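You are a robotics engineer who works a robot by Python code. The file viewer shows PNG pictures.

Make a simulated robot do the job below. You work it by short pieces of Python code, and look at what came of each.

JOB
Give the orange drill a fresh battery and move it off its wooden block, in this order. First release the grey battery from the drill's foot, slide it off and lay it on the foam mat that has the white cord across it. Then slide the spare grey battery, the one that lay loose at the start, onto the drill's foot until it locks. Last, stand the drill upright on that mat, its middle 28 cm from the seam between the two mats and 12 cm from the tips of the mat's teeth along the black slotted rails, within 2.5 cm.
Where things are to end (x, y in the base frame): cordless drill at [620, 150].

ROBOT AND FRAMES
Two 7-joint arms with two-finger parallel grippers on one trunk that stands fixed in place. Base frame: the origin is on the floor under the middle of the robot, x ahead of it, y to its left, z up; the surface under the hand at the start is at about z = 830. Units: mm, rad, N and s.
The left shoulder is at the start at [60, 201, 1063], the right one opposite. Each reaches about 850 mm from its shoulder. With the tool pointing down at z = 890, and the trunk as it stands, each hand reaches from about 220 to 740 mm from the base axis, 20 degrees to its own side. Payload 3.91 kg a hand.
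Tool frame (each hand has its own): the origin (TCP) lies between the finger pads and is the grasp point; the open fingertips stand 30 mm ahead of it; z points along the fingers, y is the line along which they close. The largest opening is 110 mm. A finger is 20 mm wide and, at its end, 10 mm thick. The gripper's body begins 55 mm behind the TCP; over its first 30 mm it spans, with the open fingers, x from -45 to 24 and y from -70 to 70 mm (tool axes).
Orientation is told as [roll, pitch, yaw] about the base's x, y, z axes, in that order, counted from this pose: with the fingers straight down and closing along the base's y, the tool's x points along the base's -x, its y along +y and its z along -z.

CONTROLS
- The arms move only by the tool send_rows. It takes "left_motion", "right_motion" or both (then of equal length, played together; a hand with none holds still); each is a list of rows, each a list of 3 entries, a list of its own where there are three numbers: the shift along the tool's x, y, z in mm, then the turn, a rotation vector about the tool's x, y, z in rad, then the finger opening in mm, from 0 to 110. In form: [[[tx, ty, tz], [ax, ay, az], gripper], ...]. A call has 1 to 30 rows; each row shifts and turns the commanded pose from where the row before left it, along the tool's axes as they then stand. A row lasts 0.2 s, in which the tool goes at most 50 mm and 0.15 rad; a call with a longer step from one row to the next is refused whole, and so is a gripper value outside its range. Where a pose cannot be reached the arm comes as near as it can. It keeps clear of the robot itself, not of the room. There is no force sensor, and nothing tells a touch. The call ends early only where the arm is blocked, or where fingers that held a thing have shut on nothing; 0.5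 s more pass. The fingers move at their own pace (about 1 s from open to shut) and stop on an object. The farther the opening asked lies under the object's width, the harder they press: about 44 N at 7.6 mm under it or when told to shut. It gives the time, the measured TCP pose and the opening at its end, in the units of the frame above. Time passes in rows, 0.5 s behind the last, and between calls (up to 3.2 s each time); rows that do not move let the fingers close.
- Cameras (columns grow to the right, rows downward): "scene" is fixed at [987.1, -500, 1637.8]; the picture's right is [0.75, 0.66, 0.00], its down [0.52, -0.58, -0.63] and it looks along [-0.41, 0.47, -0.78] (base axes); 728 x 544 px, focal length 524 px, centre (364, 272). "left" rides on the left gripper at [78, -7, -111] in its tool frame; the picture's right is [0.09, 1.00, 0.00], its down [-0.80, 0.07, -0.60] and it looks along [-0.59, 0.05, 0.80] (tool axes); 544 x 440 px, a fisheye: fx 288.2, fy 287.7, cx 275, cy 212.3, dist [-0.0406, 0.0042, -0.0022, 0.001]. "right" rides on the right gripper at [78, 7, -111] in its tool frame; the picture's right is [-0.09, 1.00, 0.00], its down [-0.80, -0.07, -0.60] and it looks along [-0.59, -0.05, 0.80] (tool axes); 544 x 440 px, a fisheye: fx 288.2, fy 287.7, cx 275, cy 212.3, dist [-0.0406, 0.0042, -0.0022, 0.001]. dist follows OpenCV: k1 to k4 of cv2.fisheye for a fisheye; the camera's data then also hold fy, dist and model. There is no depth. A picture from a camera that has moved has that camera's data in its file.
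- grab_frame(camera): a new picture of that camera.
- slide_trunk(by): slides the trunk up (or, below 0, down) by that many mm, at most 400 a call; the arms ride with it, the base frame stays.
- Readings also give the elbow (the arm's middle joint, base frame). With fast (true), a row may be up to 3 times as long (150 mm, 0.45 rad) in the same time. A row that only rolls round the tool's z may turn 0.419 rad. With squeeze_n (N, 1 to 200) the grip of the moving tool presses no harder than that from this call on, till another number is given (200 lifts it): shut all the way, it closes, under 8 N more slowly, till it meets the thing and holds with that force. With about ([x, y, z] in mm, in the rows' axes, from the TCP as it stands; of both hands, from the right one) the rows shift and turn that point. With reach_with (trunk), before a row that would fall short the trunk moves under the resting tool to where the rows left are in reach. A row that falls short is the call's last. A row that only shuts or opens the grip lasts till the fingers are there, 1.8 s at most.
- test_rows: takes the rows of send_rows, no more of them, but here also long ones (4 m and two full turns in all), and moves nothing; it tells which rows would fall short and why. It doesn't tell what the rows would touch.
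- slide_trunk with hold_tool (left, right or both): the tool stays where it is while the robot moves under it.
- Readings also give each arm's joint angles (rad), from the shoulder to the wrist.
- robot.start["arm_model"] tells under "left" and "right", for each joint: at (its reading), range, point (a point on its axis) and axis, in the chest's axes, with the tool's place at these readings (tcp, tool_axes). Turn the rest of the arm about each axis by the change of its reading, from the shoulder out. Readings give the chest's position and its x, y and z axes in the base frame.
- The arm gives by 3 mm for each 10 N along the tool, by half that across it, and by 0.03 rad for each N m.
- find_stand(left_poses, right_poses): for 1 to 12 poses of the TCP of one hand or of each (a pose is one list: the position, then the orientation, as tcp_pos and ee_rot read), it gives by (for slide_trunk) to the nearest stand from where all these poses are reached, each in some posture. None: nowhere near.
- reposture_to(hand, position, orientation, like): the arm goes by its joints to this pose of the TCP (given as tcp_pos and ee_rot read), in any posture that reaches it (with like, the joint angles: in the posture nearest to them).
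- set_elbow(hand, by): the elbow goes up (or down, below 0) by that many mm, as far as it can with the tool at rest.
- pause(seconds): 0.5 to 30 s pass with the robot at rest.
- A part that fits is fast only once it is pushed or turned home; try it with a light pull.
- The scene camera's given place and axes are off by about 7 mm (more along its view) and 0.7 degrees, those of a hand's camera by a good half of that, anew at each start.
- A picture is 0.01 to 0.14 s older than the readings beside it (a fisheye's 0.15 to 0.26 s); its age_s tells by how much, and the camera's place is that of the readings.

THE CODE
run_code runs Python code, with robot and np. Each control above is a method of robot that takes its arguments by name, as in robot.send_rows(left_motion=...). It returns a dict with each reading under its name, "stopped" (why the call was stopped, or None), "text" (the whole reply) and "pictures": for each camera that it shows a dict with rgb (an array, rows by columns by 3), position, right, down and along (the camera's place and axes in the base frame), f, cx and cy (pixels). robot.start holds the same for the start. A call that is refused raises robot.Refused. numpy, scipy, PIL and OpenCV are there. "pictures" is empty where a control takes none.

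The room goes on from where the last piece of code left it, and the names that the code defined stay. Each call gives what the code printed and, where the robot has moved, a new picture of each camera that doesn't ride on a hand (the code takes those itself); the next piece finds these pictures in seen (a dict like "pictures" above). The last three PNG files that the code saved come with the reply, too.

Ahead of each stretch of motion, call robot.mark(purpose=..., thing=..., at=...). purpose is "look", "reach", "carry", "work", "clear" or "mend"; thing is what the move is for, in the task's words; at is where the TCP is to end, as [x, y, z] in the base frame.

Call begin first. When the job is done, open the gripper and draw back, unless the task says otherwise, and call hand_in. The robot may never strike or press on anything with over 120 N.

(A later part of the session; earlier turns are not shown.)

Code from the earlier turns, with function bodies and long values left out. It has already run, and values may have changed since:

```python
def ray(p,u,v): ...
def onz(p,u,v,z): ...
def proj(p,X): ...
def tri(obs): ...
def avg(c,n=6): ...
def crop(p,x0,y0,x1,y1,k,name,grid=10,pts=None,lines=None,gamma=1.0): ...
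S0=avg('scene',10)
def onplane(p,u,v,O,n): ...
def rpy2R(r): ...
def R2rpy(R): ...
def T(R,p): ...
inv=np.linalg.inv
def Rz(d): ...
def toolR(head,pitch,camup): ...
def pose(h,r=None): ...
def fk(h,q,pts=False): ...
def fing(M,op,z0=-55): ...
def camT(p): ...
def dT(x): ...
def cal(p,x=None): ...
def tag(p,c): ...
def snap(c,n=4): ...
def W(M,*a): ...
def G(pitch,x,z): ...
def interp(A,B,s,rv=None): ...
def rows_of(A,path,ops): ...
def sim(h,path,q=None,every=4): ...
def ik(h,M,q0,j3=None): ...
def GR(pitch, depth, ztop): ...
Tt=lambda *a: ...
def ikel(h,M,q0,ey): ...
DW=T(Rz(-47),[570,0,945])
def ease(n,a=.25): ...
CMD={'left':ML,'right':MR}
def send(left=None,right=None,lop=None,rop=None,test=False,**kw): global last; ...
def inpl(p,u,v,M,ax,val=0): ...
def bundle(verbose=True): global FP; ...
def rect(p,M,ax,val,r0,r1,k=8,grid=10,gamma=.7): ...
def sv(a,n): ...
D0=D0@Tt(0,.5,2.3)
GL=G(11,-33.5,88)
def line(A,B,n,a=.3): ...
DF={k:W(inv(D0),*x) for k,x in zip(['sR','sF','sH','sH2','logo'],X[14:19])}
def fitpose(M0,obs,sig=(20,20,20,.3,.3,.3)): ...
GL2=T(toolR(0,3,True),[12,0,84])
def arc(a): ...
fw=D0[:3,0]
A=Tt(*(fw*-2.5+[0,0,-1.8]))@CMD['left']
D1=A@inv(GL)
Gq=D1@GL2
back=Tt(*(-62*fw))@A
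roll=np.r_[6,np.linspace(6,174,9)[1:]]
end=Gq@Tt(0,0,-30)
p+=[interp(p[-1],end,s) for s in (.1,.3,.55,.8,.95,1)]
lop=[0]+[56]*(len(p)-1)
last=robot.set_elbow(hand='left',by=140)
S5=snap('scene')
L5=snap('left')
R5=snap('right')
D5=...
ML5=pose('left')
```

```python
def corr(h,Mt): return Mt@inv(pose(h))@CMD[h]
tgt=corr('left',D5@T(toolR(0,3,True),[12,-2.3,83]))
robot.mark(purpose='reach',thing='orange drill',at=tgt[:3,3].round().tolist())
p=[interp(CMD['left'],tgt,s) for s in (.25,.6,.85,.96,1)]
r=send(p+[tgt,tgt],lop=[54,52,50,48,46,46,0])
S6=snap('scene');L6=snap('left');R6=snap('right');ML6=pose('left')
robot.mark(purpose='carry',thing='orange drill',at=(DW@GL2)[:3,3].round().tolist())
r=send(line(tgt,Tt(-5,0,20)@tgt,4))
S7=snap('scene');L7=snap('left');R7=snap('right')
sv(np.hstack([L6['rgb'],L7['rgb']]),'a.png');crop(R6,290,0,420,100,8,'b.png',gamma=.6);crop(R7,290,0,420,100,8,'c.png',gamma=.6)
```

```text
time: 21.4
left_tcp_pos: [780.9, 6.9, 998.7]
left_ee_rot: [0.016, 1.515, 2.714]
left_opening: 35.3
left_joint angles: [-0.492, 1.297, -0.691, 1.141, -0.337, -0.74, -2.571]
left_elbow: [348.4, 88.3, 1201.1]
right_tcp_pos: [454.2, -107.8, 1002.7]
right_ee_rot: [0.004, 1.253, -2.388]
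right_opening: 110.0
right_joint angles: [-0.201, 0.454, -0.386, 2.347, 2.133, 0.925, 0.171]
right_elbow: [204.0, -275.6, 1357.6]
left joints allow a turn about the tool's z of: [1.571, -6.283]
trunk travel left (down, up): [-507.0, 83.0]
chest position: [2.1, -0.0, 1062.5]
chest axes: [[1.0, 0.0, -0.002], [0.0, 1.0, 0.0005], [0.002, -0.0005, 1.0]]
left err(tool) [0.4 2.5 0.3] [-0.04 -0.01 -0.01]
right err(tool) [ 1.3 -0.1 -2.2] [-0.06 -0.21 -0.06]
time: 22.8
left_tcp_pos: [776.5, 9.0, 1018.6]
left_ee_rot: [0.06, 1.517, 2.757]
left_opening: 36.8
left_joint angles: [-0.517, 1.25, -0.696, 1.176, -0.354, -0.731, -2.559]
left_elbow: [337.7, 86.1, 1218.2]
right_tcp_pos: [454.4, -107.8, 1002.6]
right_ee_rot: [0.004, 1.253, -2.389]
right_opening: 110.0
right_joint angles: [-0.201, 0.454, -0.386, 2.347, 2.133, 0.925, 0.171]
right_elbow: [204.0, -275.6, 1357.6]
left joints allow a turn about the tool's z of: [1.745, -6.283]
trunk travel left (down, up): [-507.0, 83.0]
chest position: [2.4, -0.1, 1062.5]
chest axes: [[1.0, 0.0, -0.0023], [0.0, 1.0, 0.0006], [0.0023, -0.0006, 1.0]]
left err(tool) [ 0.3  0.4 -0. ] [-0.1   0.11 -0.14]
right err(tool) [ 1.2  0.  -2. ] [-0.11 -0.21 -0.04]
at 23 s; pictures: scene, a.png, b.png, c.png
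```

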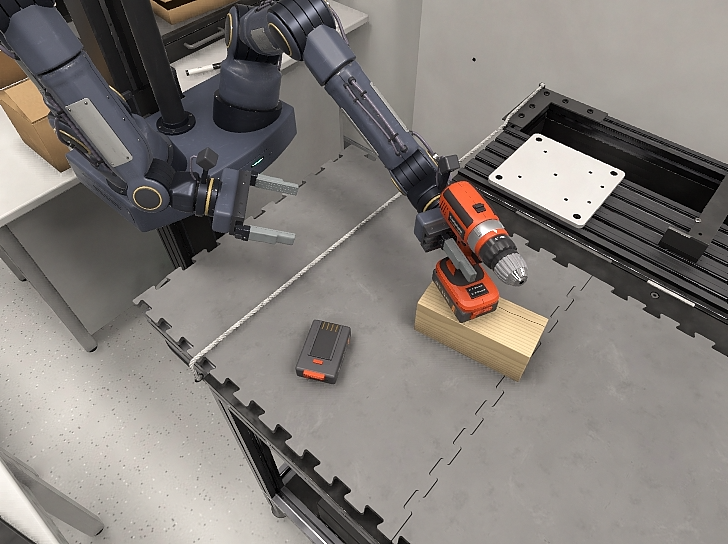

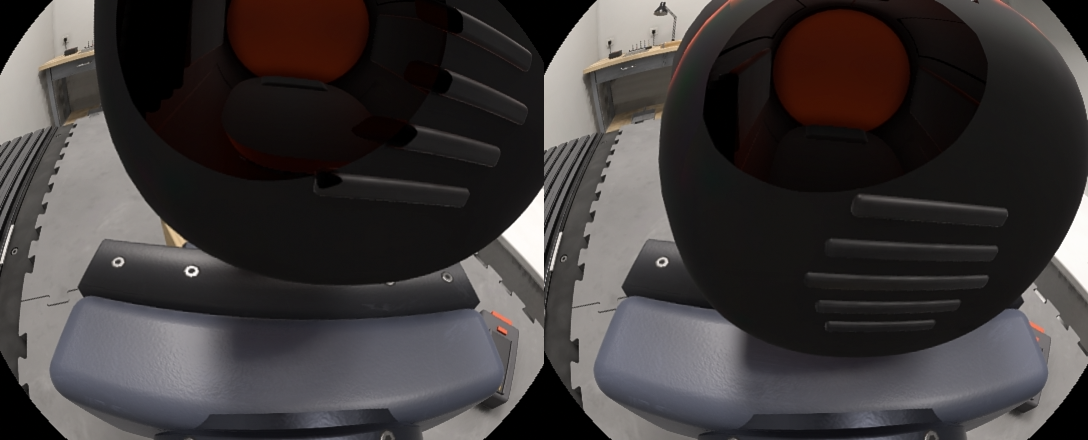

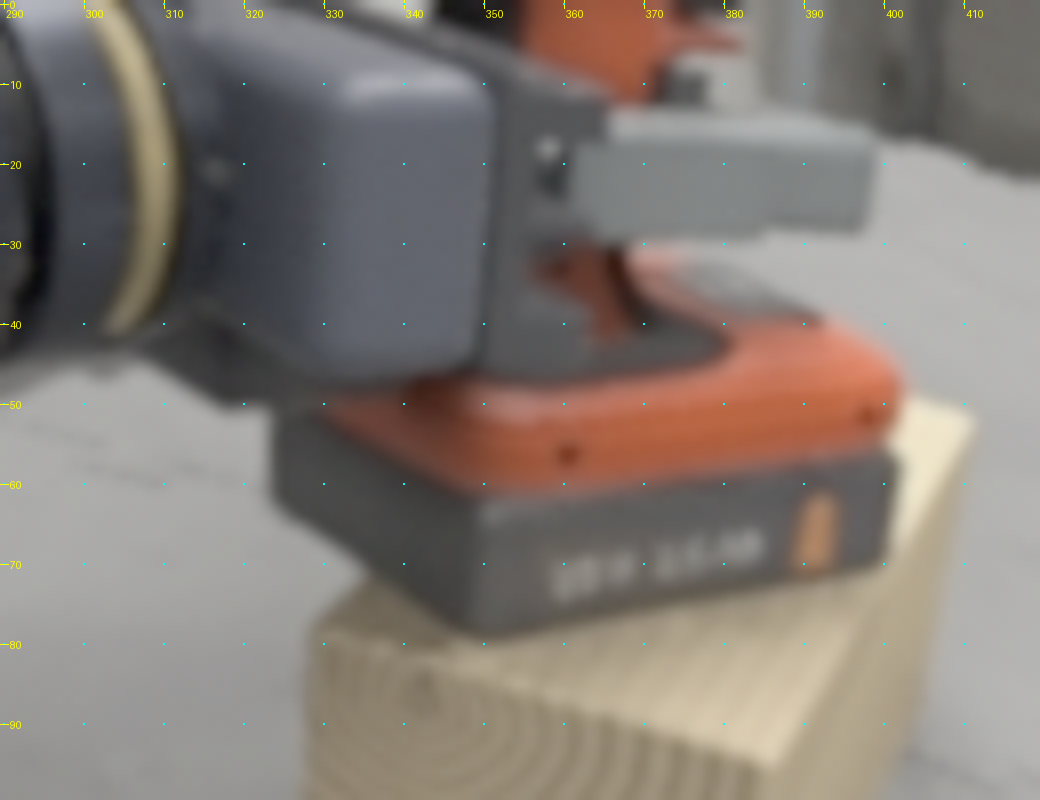

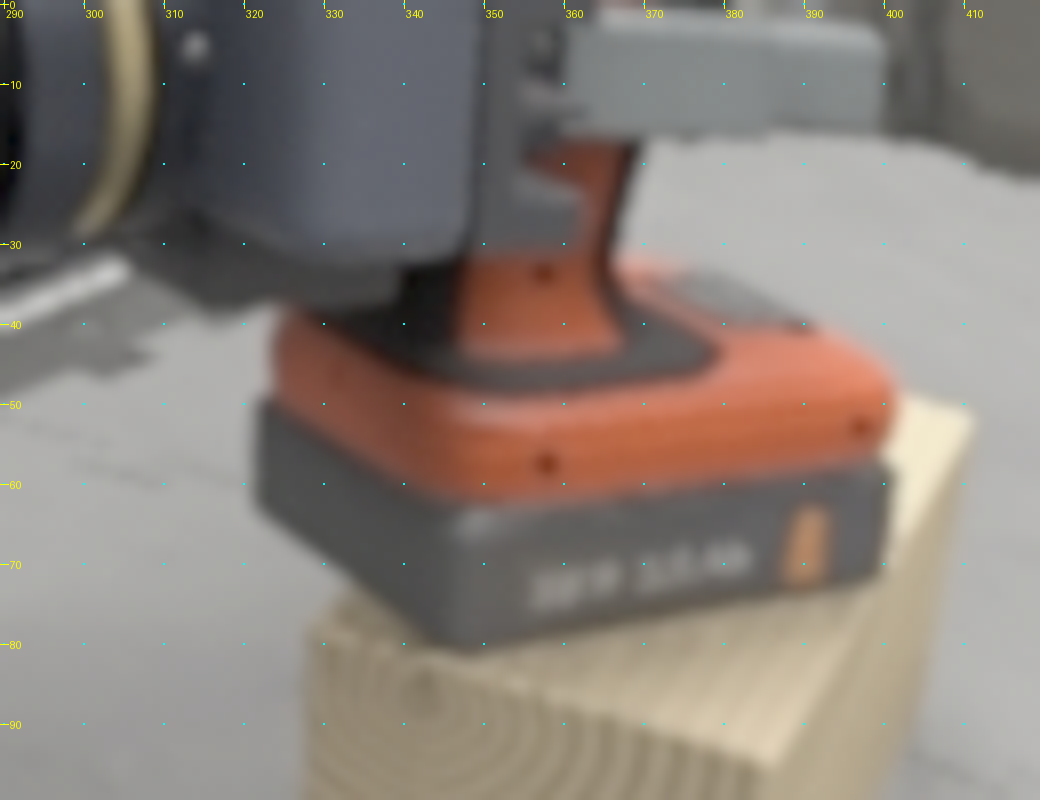

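```python
crop(S6,405,195,515,325,8,'a.png',gamma=.6);crop(S7,405,195,515,325,8,'b.png',gamma=.6)
fr=[robot.grab_frame(camera='left') for _ in range(3)]
print(fr[0]['text'],fr[-1]['text'])
sv(np.hstack([(255*(x/255.)**.5).astype(np.uint8) for x in (L6['rgb'],L7['rgb'],fr[-1]['pictures']['left']['rgb'])]),'c.png')
```

```text
taken taken
at 23 s; pictures: a.png, b.png, c.png
```

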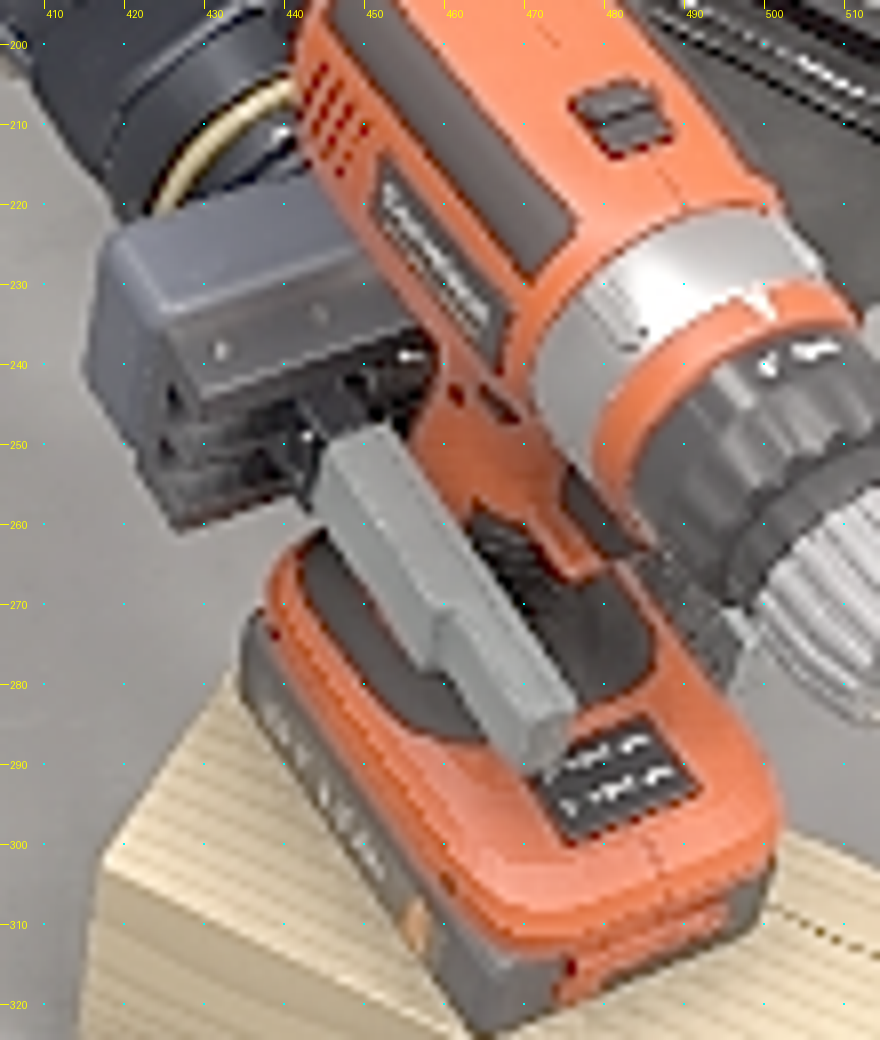

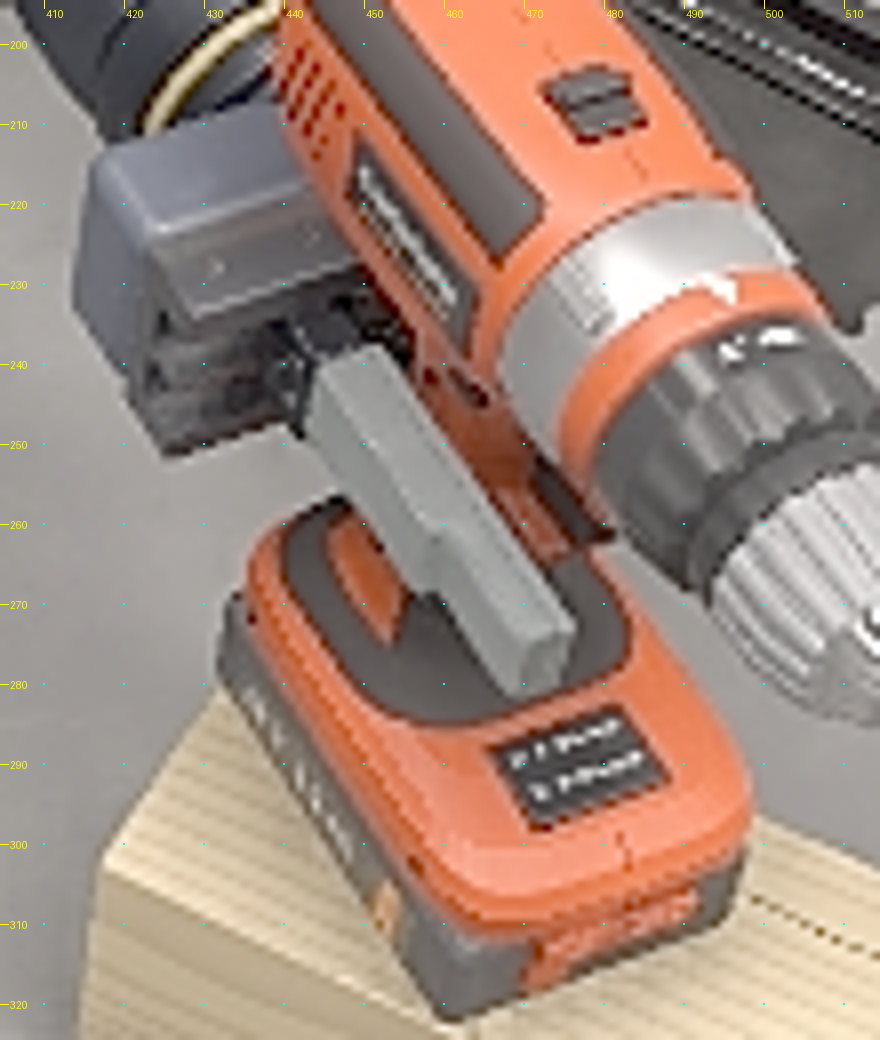

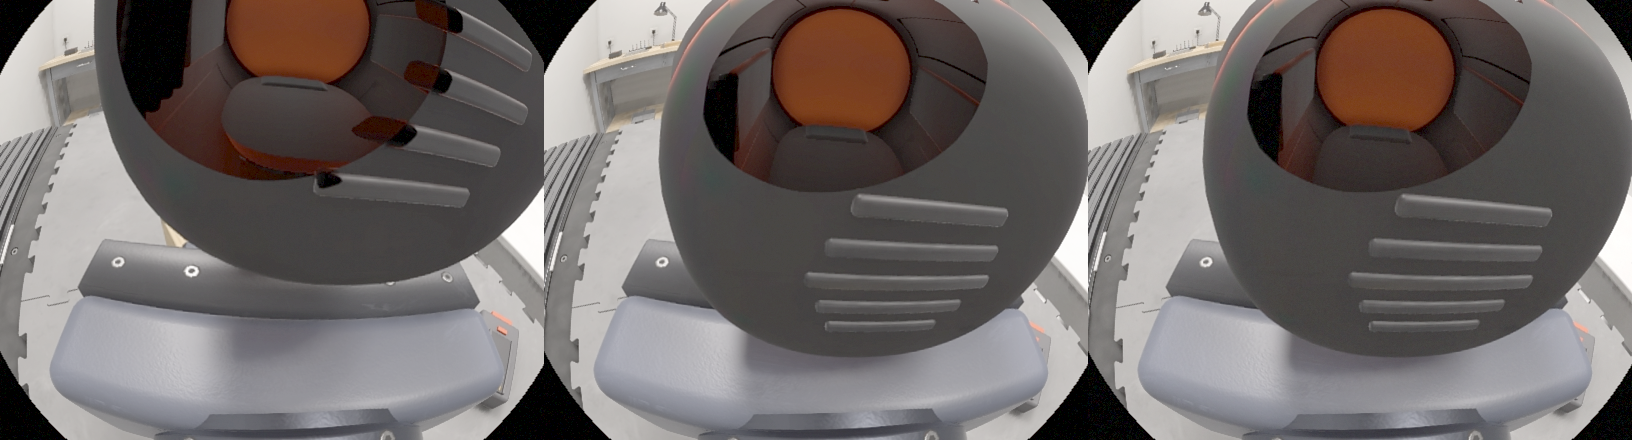

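```python
D7=fitpose(D5,[(R7,DF['sR'],(357.8,57.4)),(R7,DF['sF'],(397.2,52.7)),(R7,DF['sH'],(357.3,33.7)),(R7,DF['logo'],(390.5,68)),(S7,DF['sR'],(435.8,271.5)),(S7,DF['sF'],(456,302.3)),(S7,DF['sH2'],(458.2,241.5)),(S7,DF['logo'],(452.7,308.2)),(S7,DF['label'],(476.8,290.4))],(20,20,.5,.003,.003,.2))
GL3=G(35,-22,169)
A=CMD['left'];back=A@Tt(0,0,-140)
p=[A]+[interp(A,back,s) for s in (.1,.35,.65,.9,1)]
p+=[back@T(Rz(-a),[0,0,0]) for a in (12,35,58,81,104,122)]
end=D7@Tt(-105,0,28)@GL3
p+=[interp(p[-1],end,s) for s in (np.arange(9)+1)/9]
pre=D7@GL3@Tt(0,0,-62)
p+=[interp(end,pre,s) for s in (.3,.65,.9,1)]
print([W(inv(D7)@M,0,0,30).round().tolist() for M in p[5::3]])
send(p,lop=82,test=True)
robot.mark(purpose='mend',thing='orange drill',at=(D7@GL3)[:3,3].round().tolist())
r=send(p,lop=82)
S8=snap('scene');L8=snap('left');R8=snap('right')
crop(L8,130,0,420,270,4,'a.png',gamma=.55,grid=20);crop(R8,310,10,410,90,10,'b.png',gamma=.6,grid=10);crop(S8,390,120,550,330,6,'c.png',grid=10,gamma=.8)
```

```text
fit [-3.8 -4.5  0.1] [ 0.01 -0.1  -1.32] [ 0.2 -0.2 -0.3  0.5  0.4 -0.1  0.   0.4 -0.1 -0.7  0.4  0.4  0.2  0.1 -0.1 -0.2 -0.1 -0.3]
[[-100.0, -0.0, 108.0], [-100.0, -0.0, 108.0], [-100.0, -0.0, 108.0], [-100.0, 2.0, 131.0], [-101.0, 2.0, 155.0], [-102.0, -0.0, 180.0], [-54.0, -0.0, 187.0]]
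every row is in reach
time: 29.2
left_tcp_pos: [700.9, 44.4, 1121.2]
left_ee_rot: [0.001, -0.959, -0.471]
left_opening: 82.0
left_joint angles: [-0.408, 0.717, -0.23, 1.248, 0.23, 0.354, -0.51]
left_elbow: [263.8, 207.3, 1332.1]
right_tcp_pos: [454.3, -107.6, 1002.7]
right_ee_rot: [0.004, 1.253, -2.388]
right_opening: 110.0
right_joint angles: [-0.202, 0.452, -0.386, 2.347, 2.133, 0.923, 0.173]
right_elbow: [204.0, -275.6, 1357.6]
left joints allow a turn about the tool's z of: [3.316, -4.014]
trunk travel left (down, up): [-507.0, 83.0]
chest position: [2.3, -1.2, 1062.0]
chest axes: [[1.0, 0.0, -0.0021], [0.0, 1.0, 0.0003], [0.0021, -0.0003, 1.0]]
left err(tool) [ 0.6 -0.3 -0.4] [0.24 0.05 0.17]
right err(tool) [ 1.4 -0.2 -2. ] [-0.06 -0.21 -0.06]
at 29 s; pictures: scene, a.png, b.png, c.png
```

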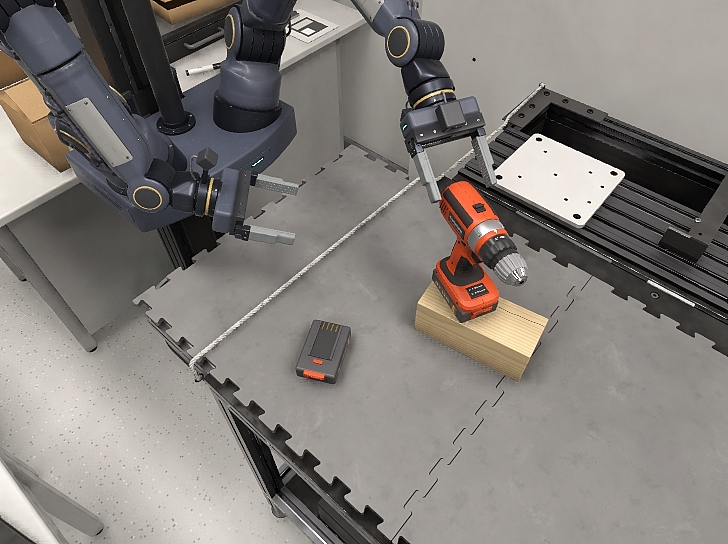

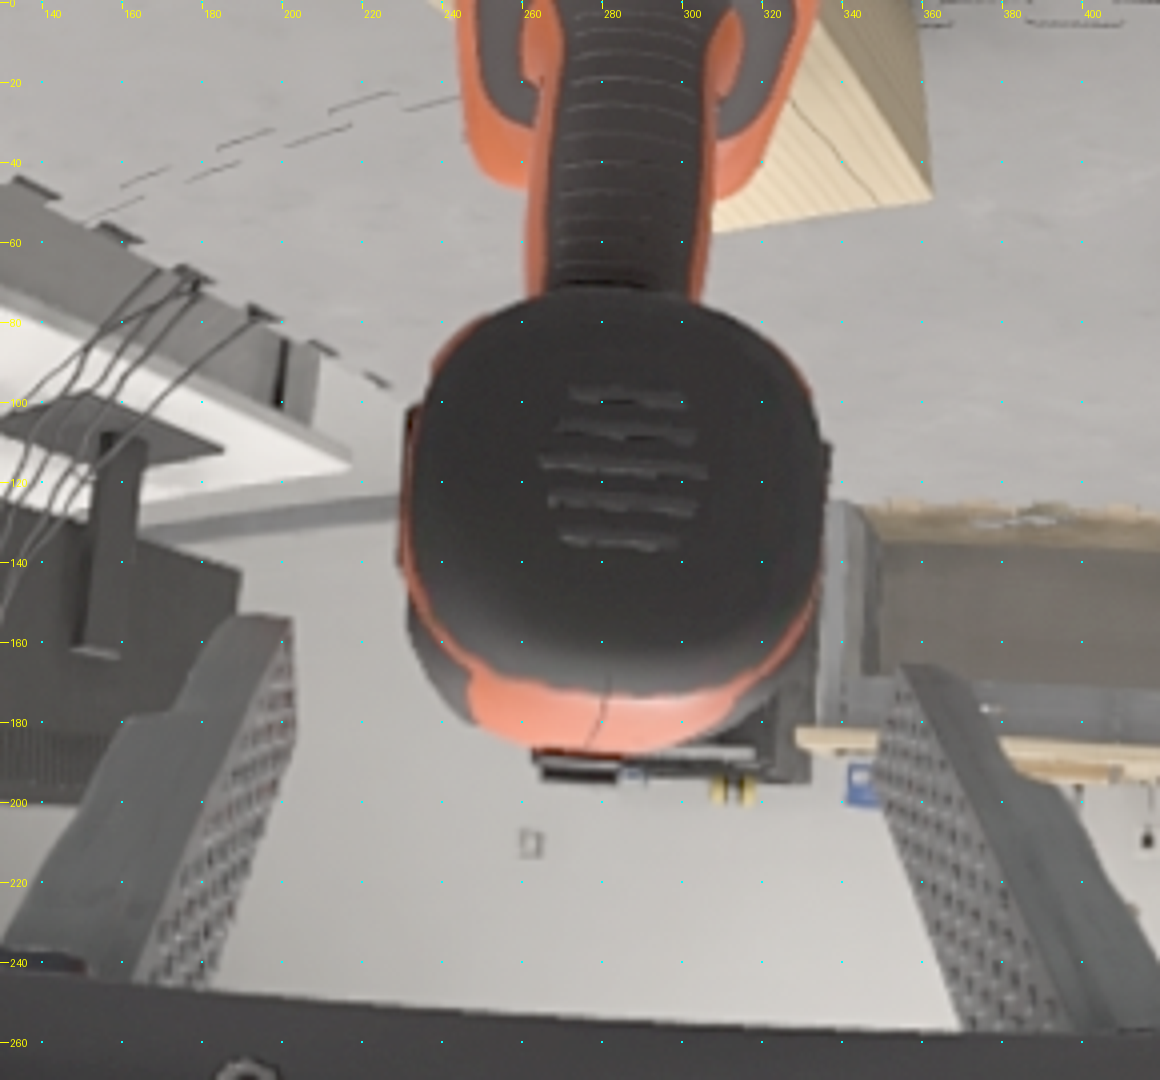

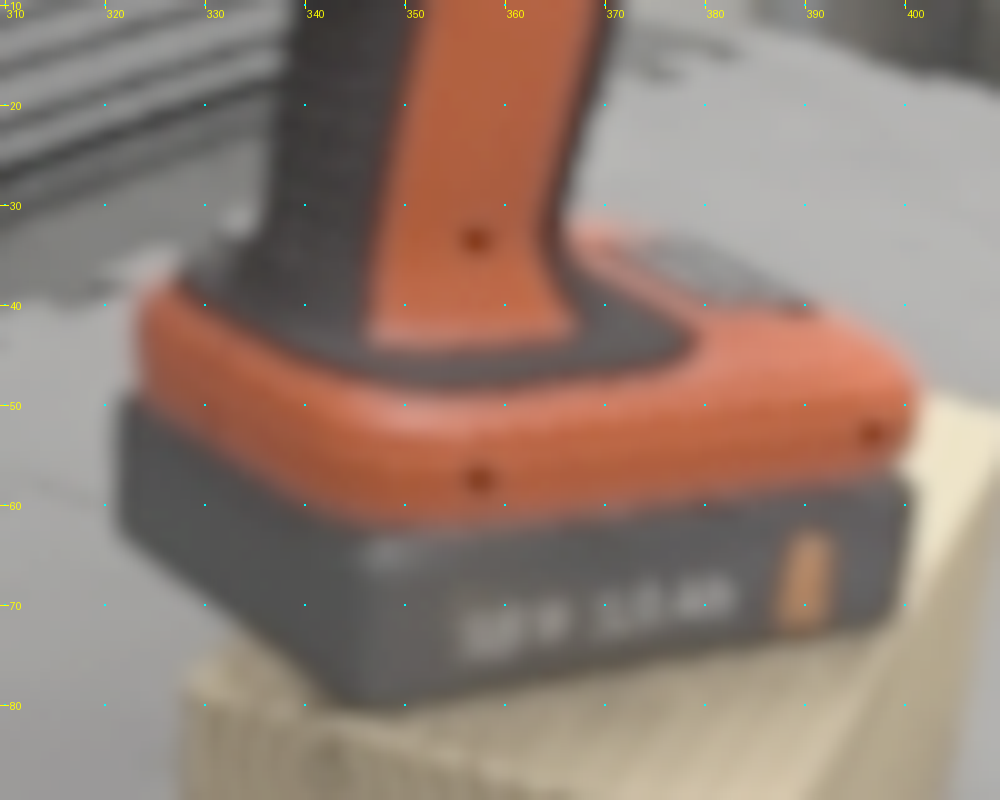

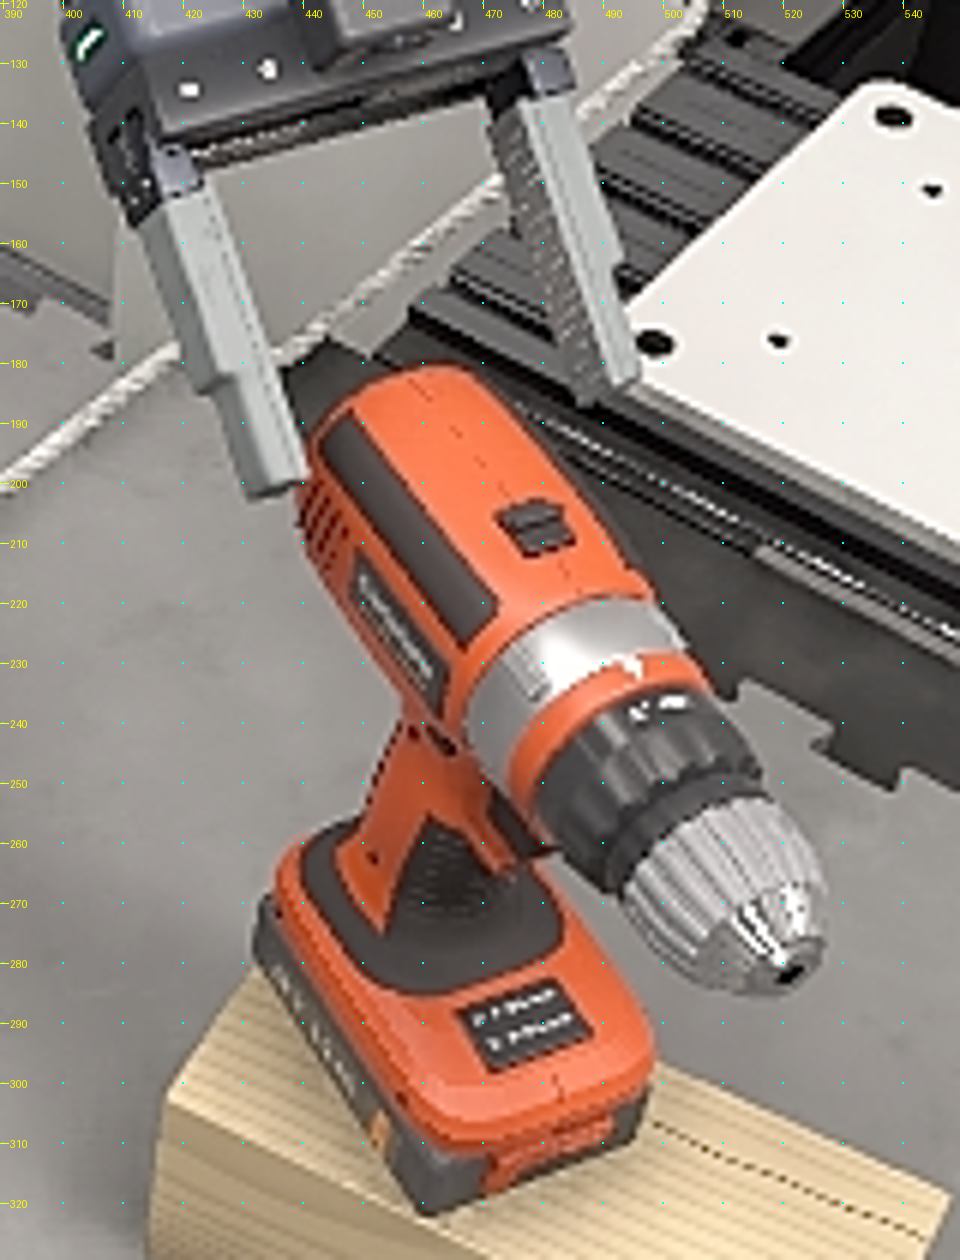

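```python
D8=fitpose(D7,[(R8,DF['sR'],(357.5,57.5)),(R8,DF['sF'],(396.7,52.8)),(R8,DF['sH'],(357,33.5)),(R8,DF['logo'],(390.2,68)),(S8,DF['sR'],(435.7,271.5)),(S8,DF['sF'],(456.2,302.4)),(S8,DF['sH2'],(458.3,241.6)),(S8,DF['sH'],(451.7,262.4)),(S8,DF['logo'],(452.8,308.2)),(S8,DF['label'],(476.8,290.4)),(S8,DF['tip'],(521.3,281.5)),(S8,DF['Y'],(494.8,230.5))],(20,20,.5,.003,.003,.2))
def infr(p,M):
    q=cal(p);I=inv(M);q['position']=W(I,*q['position'])
    for k in ('right','down','along'):q[k]=I[:3,:3]@q[k]
    return q
print(tri([(infr(L8,D8),264.3,114.8),(infr(L5,D5),391.5,77),(infr(L7,D7),445,283)]),tri([(infr(L8,D8),306.2,117.8),(infr(L5,D5),268.5,58),(infr(L7,D7),261,278)]))
ML8=pose('left');print(inv(D8)@ML8,infr(L8,D8)['position'])
print([inpl(L8,*uv,D8,0,x) for uv,x in [((281,173),-70),((276,186.5),-60),((286,71.5),-73),((231.5,125),-68),((335.5,130),-68),((274.5,192),-8),((231,101.5),-63),((229,141),-60)]])
print([inpl(L8,*uv,D8,2,40) for uv in [(244,8),(332,11)]])
```

```text
fit [-0.1  0.5 -0.2] [ 0.05  0.09 -0.04] [ 0.4 -0.2  0.1  0.5  0.6  0.2  0.2  0.6  0.2 -0.7  0.4  0.3  0.4  0.   0.  -0.3 -0.  -0.2  0.1 -0.3 -0.4 -0.5  0.2 -0.3]
(array([-82.328, -11.15 , 164.479]), [2.4, 2.8, 2.2]) (array([-79.614,   7.732, 162.919]), [3.1, 1.6, 2.5])
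[[ -0.573   0.004   0.819 -73.689]
 [  0.002   1.     -0.004  -0.671]
 [ -0.819  -0.001  -0.573 204.485]
 [  0.      0.      0.      1.   ]] [-207.57    -8.27   206.064]
[array([-70. ,   1.2, 190.2]), array([-60. ,  -0.3, 196.2]), array([-73. ,   0.1, 137.2]), array([-68. , -25. , 167.3]), array([-68. ,  27.7, 165.2]), array([ -8. ,   1.8, 196.7]), array([-63. , -27.2, 152.6]), array([-60. , -26.4, 173.9])]
[array([ -7.9, -34.8,  40. ]), array([-16.2,  38.7,  40. ])]
at 29 s; pictures: none, as the robot has not moved
```

```python
GL3=G(35,-20.4,168)
tgt=corr('left',D8@Tt(0,-.3,0)@GL3)
robot.mark(purpose='reach',thing='orange drill',at=tgt[:3,3].round().tolist())
p=[interp(CMD['left'],tgt,s) for s in (.12,.4,.7,.88,.96,1)]
r=send(p+[tgt,tgt,tgt],lop=[82,78,72,72,72,72,72,0,0])
S9=snap('scene');L9=snap('left');R9=snap('right');ML9=pose('left')
robot.mark(purpose='carry',thing='orange drill',at=(DW@GL3)[:3,3].round().tolist())
r=send(line(tgt,Tt(-3,0,18)@tgt,4))
S10=snap('scene');L10=snap('left');R10=snap('right')
sv(np.hstack([(255*(x/255.)**.6).astype(np.uint8) for x in (L9['rgb'],L10['rgb'])]),'a.png');crop(R9,310,0,410,100,8,'b.png',gamma=.6);crop(R10,310,0,410,100,8,'c.png',gamma=.6)
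```

```text
time: 32.1
left_tcp_pos: [749.2, 19.5, 1086.5]
left_ee_rot: [-0.005, -0.961, -0.457]
left_opening: 56.6
left_joint angles: [-0.374, 0.911, -0.218, 1.033, 0.239, 0.368, -0.489]
left_elbow: [310.4, 179.3, 1291.8]
right_tcp_pos: [454.2, -107.5, 1002.8]
right_ee_rot: [0.006, 1.253, -2.388]
right_opening: 110.0
right_joint angles: [-0.201, 0.452, -0.384, 2.346, 2.133, 0.923, 0.173]
right_elbow: [204.0, -275.6, 1357.6]
left joints allow a turn about the tool's z of: [3.316, -4.014]
trunk travel left (down, up): [-507.0, 83.0]
chest position: [1.9, -1.1, 1062.0]
chest axes: [[1.0, 0.0, -0.0018], [0.0, 1.0, 0.0002], [0.0018, -0.0002, 1.0]]
left err(tool) [-1.6 -1.3 -0.6] [ 0.15 -0.1  -0.19]
right err(tool) [ 1.4 -0.4 -2. ] [-0.17 -0.21 -0.06]
time: 34.1
left_tcp_pos: [745.9, 18.3, 1103.3]
left_ee_rot: [-0.002, -0.961, -0.462]
left_opening: 56.6
left_joint angles: [-0.398, 0.885, -0.239, 1.031, 0.23, 0.396, -0.466]
left_elbow: [301.3, 180.9, 1297.7]
right_tcp_pos: [454.6, -107.6, 1002.6]
right_ee_rot: [0.004, 1.253, -2.389]
right_opening: 110.0
right_joint angles: [-0.202, 0.45, -0.386, 2.349, 2.133, 0.923, 0.171]
right_elbow: [204.8, -278.1, 1356.9]
left joints allow a turn about the tool's z of: [3.142, -4.014]
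trunk travel left (down, up): [-507.0, 83.0]
chest position: [4.2, -1.2, 1062.1]
chest axes: [[1.0, 0.0, -0.003], [0.0, 1.0, 0.0004], [0.003, -0.0004, 1.0]]
left err(tool) [-0.8 -2.5  0.3] [ 0.22 -0.1  -0.03]
right err(tool) [ 1.3 -0.  -1.8] [-0.11 -0.21 -0.04]
at 34 s; pictures: scene, a.png, b.png, c.png
```

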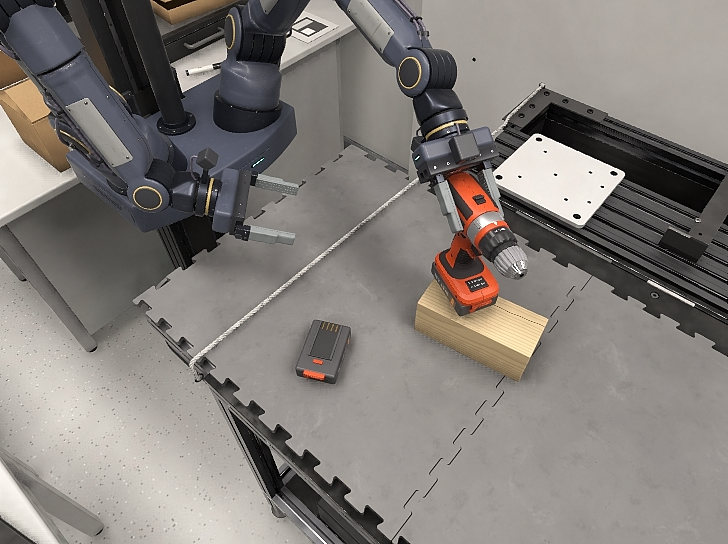

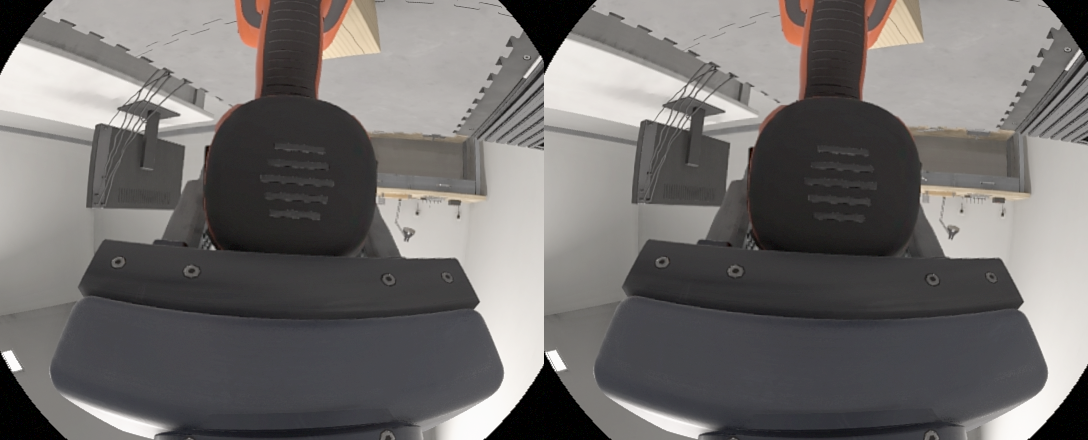

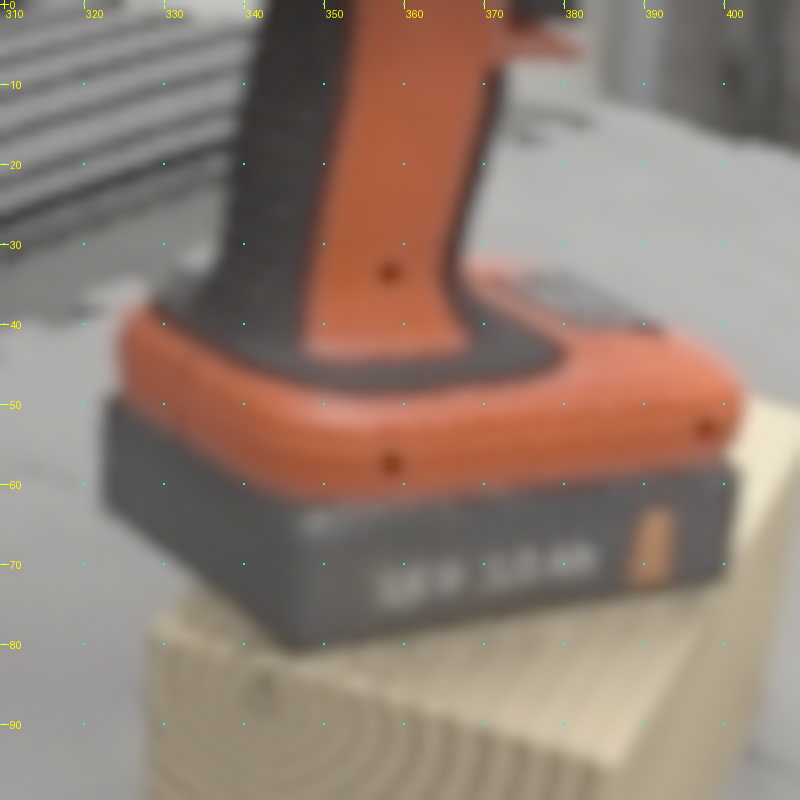

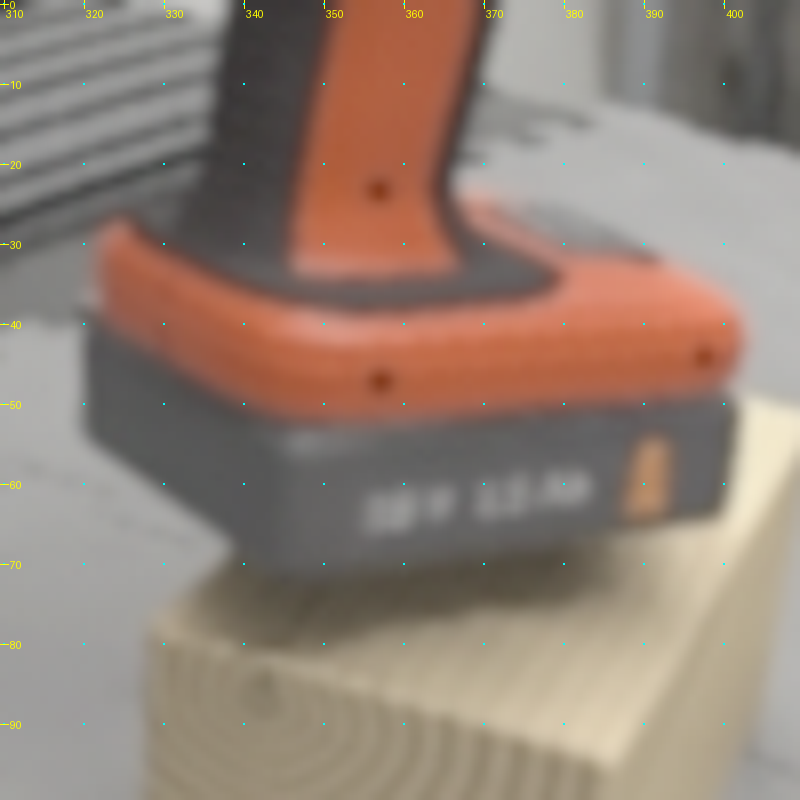

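```python
D10=fitpose(Tt(-3,0,17)@D8,[(R10,DF['sR'],(357,47.2)),(R10,DF['sF'],(397.4,44)),(R10,DF['sH'],(356.8,23.2)),(R10,DF['logo'],(390.8,59.3))],(3,1,3,.005,.03,.01))
HD=inv(pose('left'))@D10;print(inv(HD))
DW=T(Rz(-44),[565,-10,910]);Lw=DW@inv(HD)
n=14;ss=ease(n);A=CMD['left'];pl=[]
for s in ss:
    M=interp(A,Lw,s);M[2,3]=A[2,3]+(Lw[2,3]-A[2,3])*s**3+10*np.sin(np.pi*s);pl.append(M)
print([(M@HD)[:3,3].round().tolist() for M in pl])
Rs=DW@Tt(3.5,0,0)@GR(18,27,26)@Tt(0,0,-45)
pr=[interp(CMD['right'],Rs,s**2) for s in ss]
sim('left',pl);sim('right',pr,every=7);send(pl,pr,test=True)
robot.mark(purpose='carry',thing='orange drill',at=Lw[:3,3].round().tolist())
r=send(pl,pr)
S11=snap('scene',6);L11=snap('left');R11=snap('right',6)
crop(R11,100,0,450,270,4,'a.png',gamma=.6,grid=20);crop(S11,260,120,440,300,6,'b.png',gamma=.7);sv(np.hstack([(255*(x/255.)**.6).astype(np.uint8) for x in (L10['rgb'],L11['rgb'])]),'c.png')
```

```text
fit [-0.1 -0.1 -0.7] [ 0.03 -0.2  -0.1 ] [ 0.2 -0.2 -0.1 -0.2 -0.1  0.1  0.   0.2]
[[ -0.574  -0.004   0.819 -18.301]
 [ -0.005   1.      0.002  -2.318]
 [ -0.819  -0.003  -0.574 170.398]
 [  0.      0.      0.      1.   ]]
[[762.0, 15.0, 933.0], [753.0, 14.0, 934.0], [740.0, 12.0, 936.0], [721.0, 10.0, 939.0], [702.0, 7.0, 940.0], [684.0, 5.0, 941.0], [665.0, 3.0, 940.0], [646.0, 0.0, 937.0], [627.0, -2.0, 933.0], [608.0, -5.0, 928.0], [589.0, -7.0, 921.0], [576.0, -9.0, 915.0], [568.0, -10.0, 911.0], [565.0, -10.0, 910.0]]
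3 [-0.39  0.76 -0.17  1.23  0.23  0.34 -0.55] 0.0 [[279.0, 201.0, 1322.0], [559.0, 101.0, 1227.0]]
7 [-0.33  0.58 -0.03  1.52  0.24  0.26 -0.67] 0.0 [[239.0, 239.0, 1348.0], [495.0, 110.0, 1225.0]]
11 [-0.19  0.48  0.18  1.78  0.28  0.15 -0.81] 0.0 [[216.0, 276.0, 1354.0], [438.0, 116.0, 1203.0]]
13 [-0.15  0.47  0.23  1.82  0.28  0.13 -0.84] 0.0 [[214.0, 282.0, 1353.0], [429.0, 117.0, 1198.0]]
6 [-0.2   0.55 -0.37  2.3   2.17  0.96  0.15] 0.0 [[236.0, -269.0, 1345.0], [329.0, -233.0, 1049.0]]
13 [-0.19  0.77 -0.32  2.12  2.22  1.    0.13] 0.0 [[295.0, -245.0, 1304.0], [376.0, -211.0, 1004.0]]
every row is in reach
time: 37.5
left_tcp_pos: [551.8, 0.3, 1082.4]
left_ee_rot: [-0.004, -0.959, -0.761]
left_opening: 56.6
left_joint angles: [-0.154, 0.468, 0.229, 1.812, 0.248, 0.14, -0.803]
left_elbow: [209.9, 283.3, 1353.5]
right_tcp_pos: [509.8, -70.9, 943.4]
right_ee_rot: [0.014, 1.256, -2.328]
right_opening: 110.0
right_joint angles: [-0.183, 0.761, -0.321, 2.129, 2.218, 0.993, 0.124]
right_elbow: [290.0, -247.2, 1305.9]
left joints allow a turn about the tool's z of: [3.491, -4.712]
right joints allow a turn about the tool's z of: [4.189, -4.189]
trunk travel left (down, up): [-507.0, 83.0]
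chest position: [3.8, -0.9, 1062.1]
chest axes: [[1.0, 0.0, -0.0026], [0.0, 1.0, 0.0001], [0.0026, -0.0001, 1.0]]
left err(tool) [-2.6  0.5  0.2] [-0.01  0.    0.05]
right err(tool) [ 2.2 -0.9 -1.5] [-0.22 -0.04 -0.19]
at 37 s; pictures: scene, a.png, b.png, c.png
```

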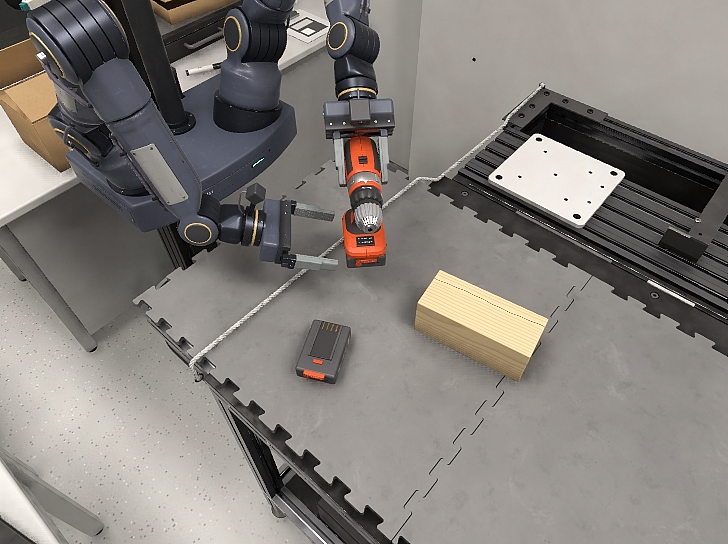

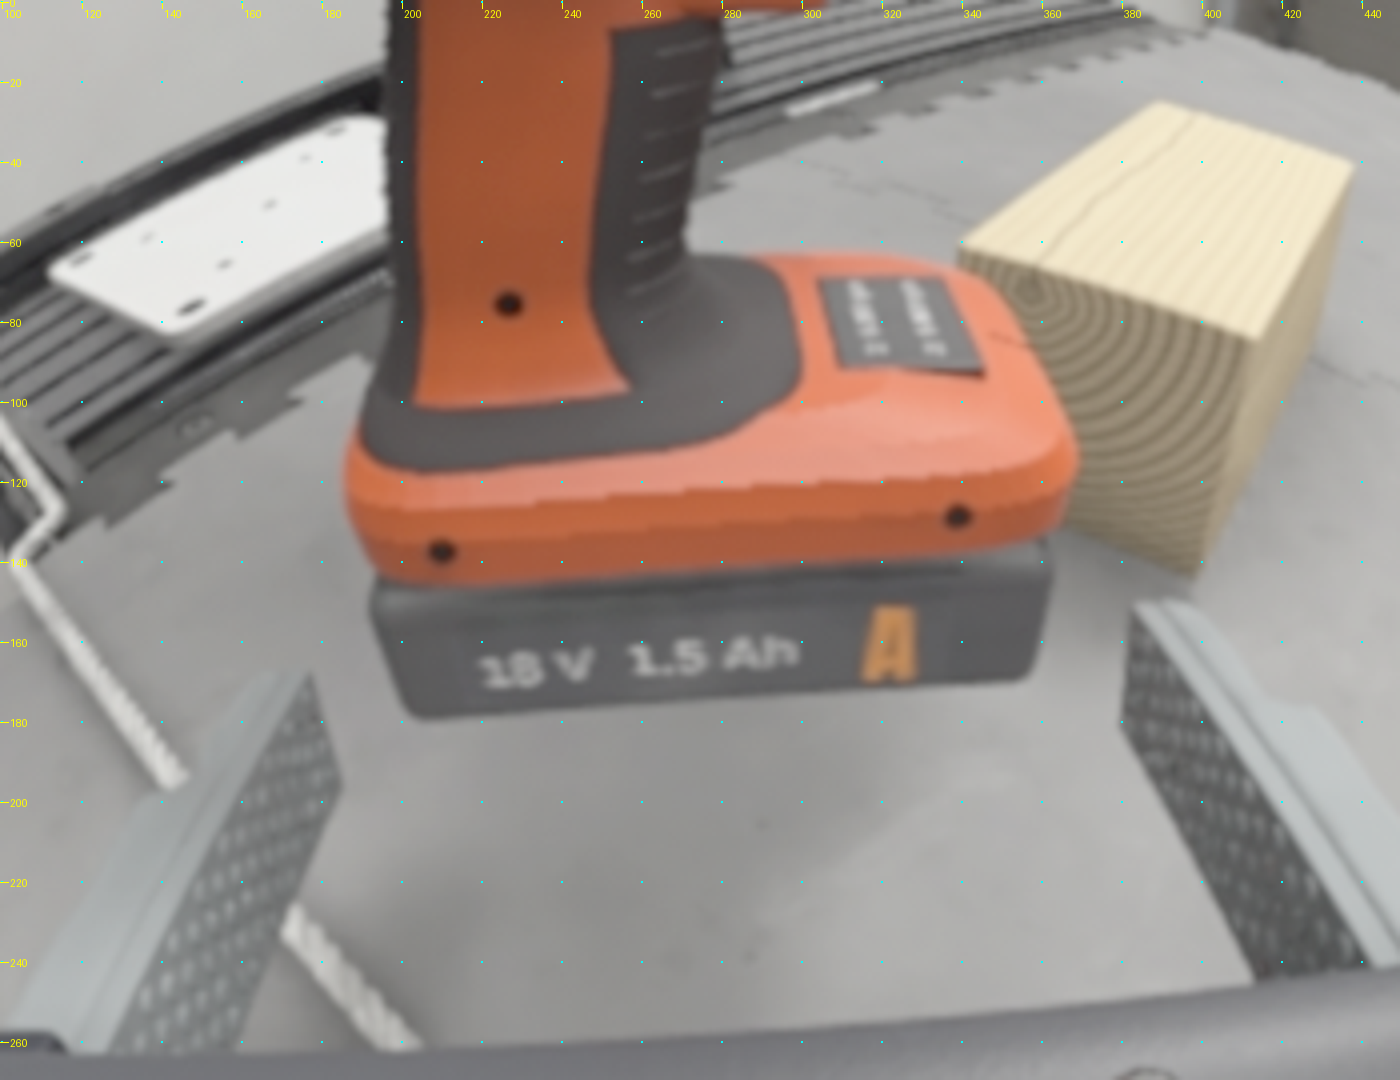

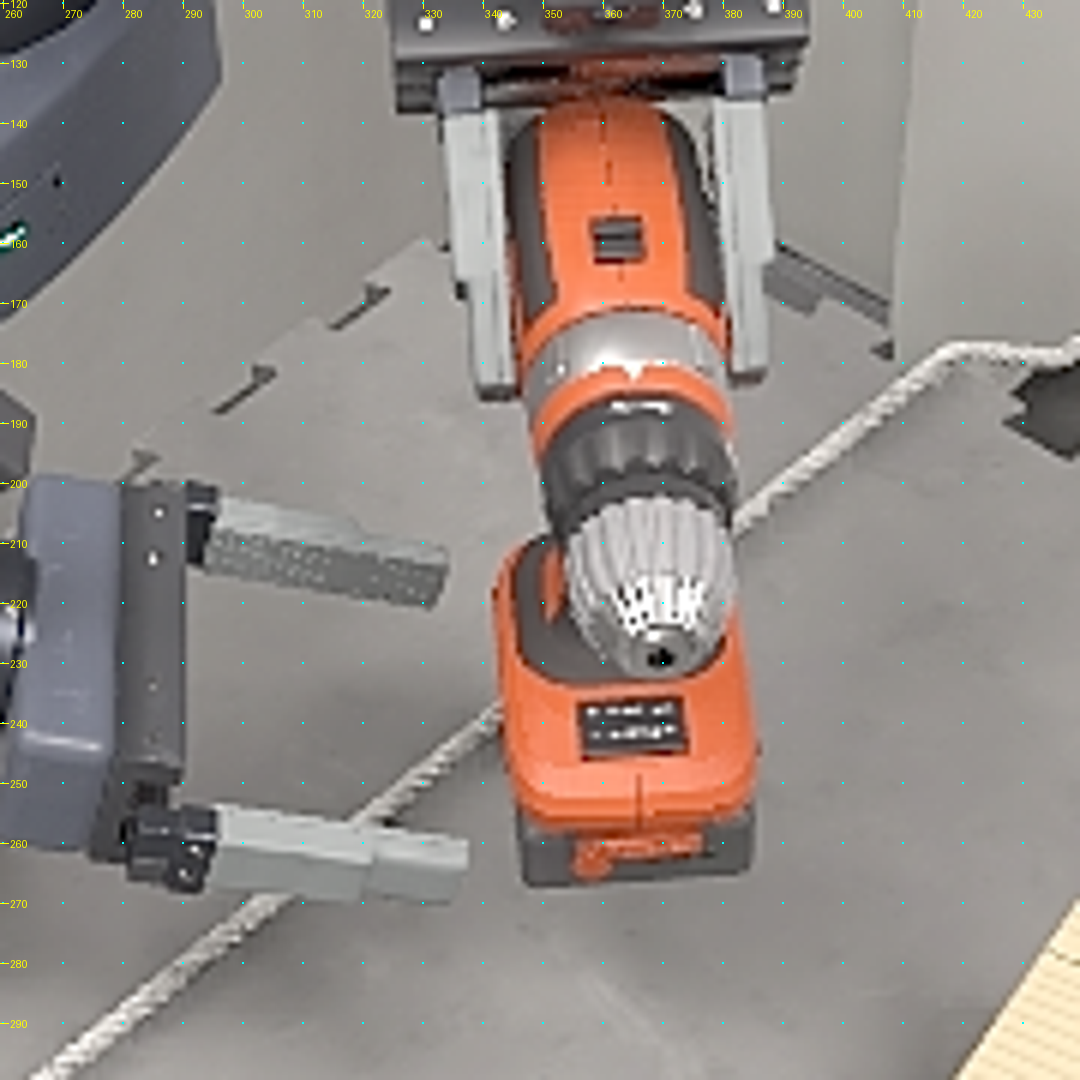

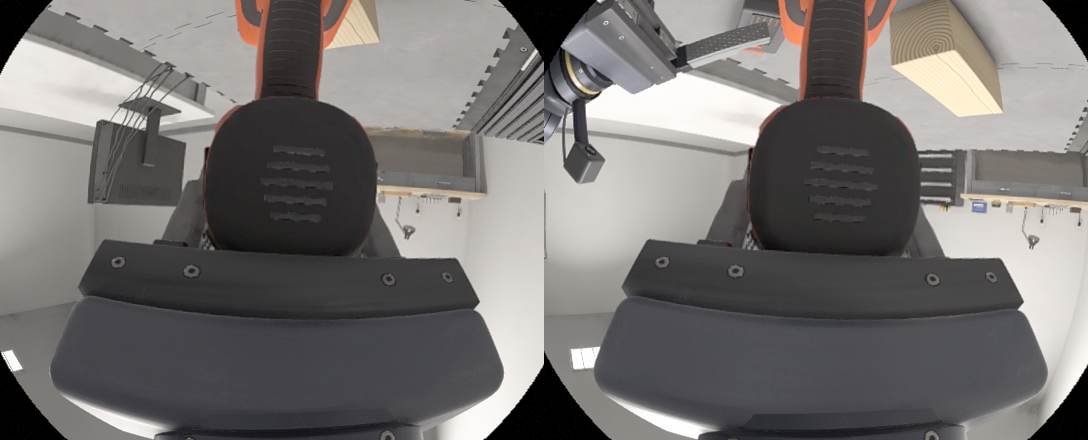

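```python
from scipy.ndimage import map_coordinates,gaussian_filter1d
def edge(p,a,b,n=6,w=2.5):
    a,b=np.array(a,float),np.array(b,float);t=(b-a)/np.linalg.norm(b-a);nn=np.array([-t[1],t[0]]);out=[];im=p['rgb'].astype(float);s=np.arange(-w-1,w+1.01,.1)
    for c in np.linspace(a,b,n):
        pr=np.mean([[map_coordinates(im[...,k],[c[1]+s*nn[1]+j*t[1],c[0]+s*nn[0]+j*t[0]],order=1) for k in range(3)] for j in (-1,0,1)],0)
        g=np.linalg.norm(gaussian_filter1d(pr,5,axis=1,order=1),axis=0);g[np.abs(s)>w]=0;out.append(c+nn*s[g.argmax()])
    return np.array(out)
def boxd(o,d,half,cen,r):
    t0=(cen-o)@d;ts=t0+np.arange(-70,70,.1);q=np.abs(o+ts[:,None]*d-cen)-(half-r)
    return (np.linalg.norm(np.maximum(q,0),axis=1)+np.minimum(q.max(1),0)).min()-r
def rays(p,uvs):
    c=cal(p);return [ray(c,*uv) for uv in uvs]
def bres(M,rs,dims):
    I=inv(M);L,Wd,H,r=dims
    return np.array([boxd(W(I,*o),I[:3,:3]@d,np.array([L,Wd,H])/2,np.array([0,0,H/2]),r) for o,d in rs])
crop(S11,325,235,395,280,18,'a.png',gamma=.7,grid=5)
crop(L11,110,0,340,90,6,'b.png',gamma=.7)
D11=pose('left')@HD
print(inv(D11)@pose('right'))
D11f=fitpose(D11,[(R11,DF['sR'],(210,137.3)),(R11,DF['sF'],(339,128.5)),(R11,DF['sH'],(226.7,75.4)),(R11,DF['logo'],(322.5,160.5)),(R11,DF['label'],(324,80)),(S11,DF['label'],(365,240.7)),(S11,DF['tip'],(369.5,229)),(S11,DF['Y'],(365,181.5))],(10,10,10,.01,.01,.01))
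sv(np.vstack([rect(R11,D11f,1,-33.5,(-65,70),(-10,60),9)]),'c.png')
```

```text
[[ -0.004   1.      0.003   0.99 ]
 [  0.31   -0.002   0.951 -82.817]
 [  0.951   0.004  -0.31   31.465]
 [  0.      0.      0.      1.   ]]
fit [-2.6 -1.4 -0.8] [0.32 1.48 0.29] [ 0.1 -0.  -0.6  0.7  0.1  0.5 -0.6  0.6  1.5 -1.5  0.4 -0.2  0.6 -0.4  0.2 -0.5]
at 37 s; pictures: a.png, b.png, c.png
```

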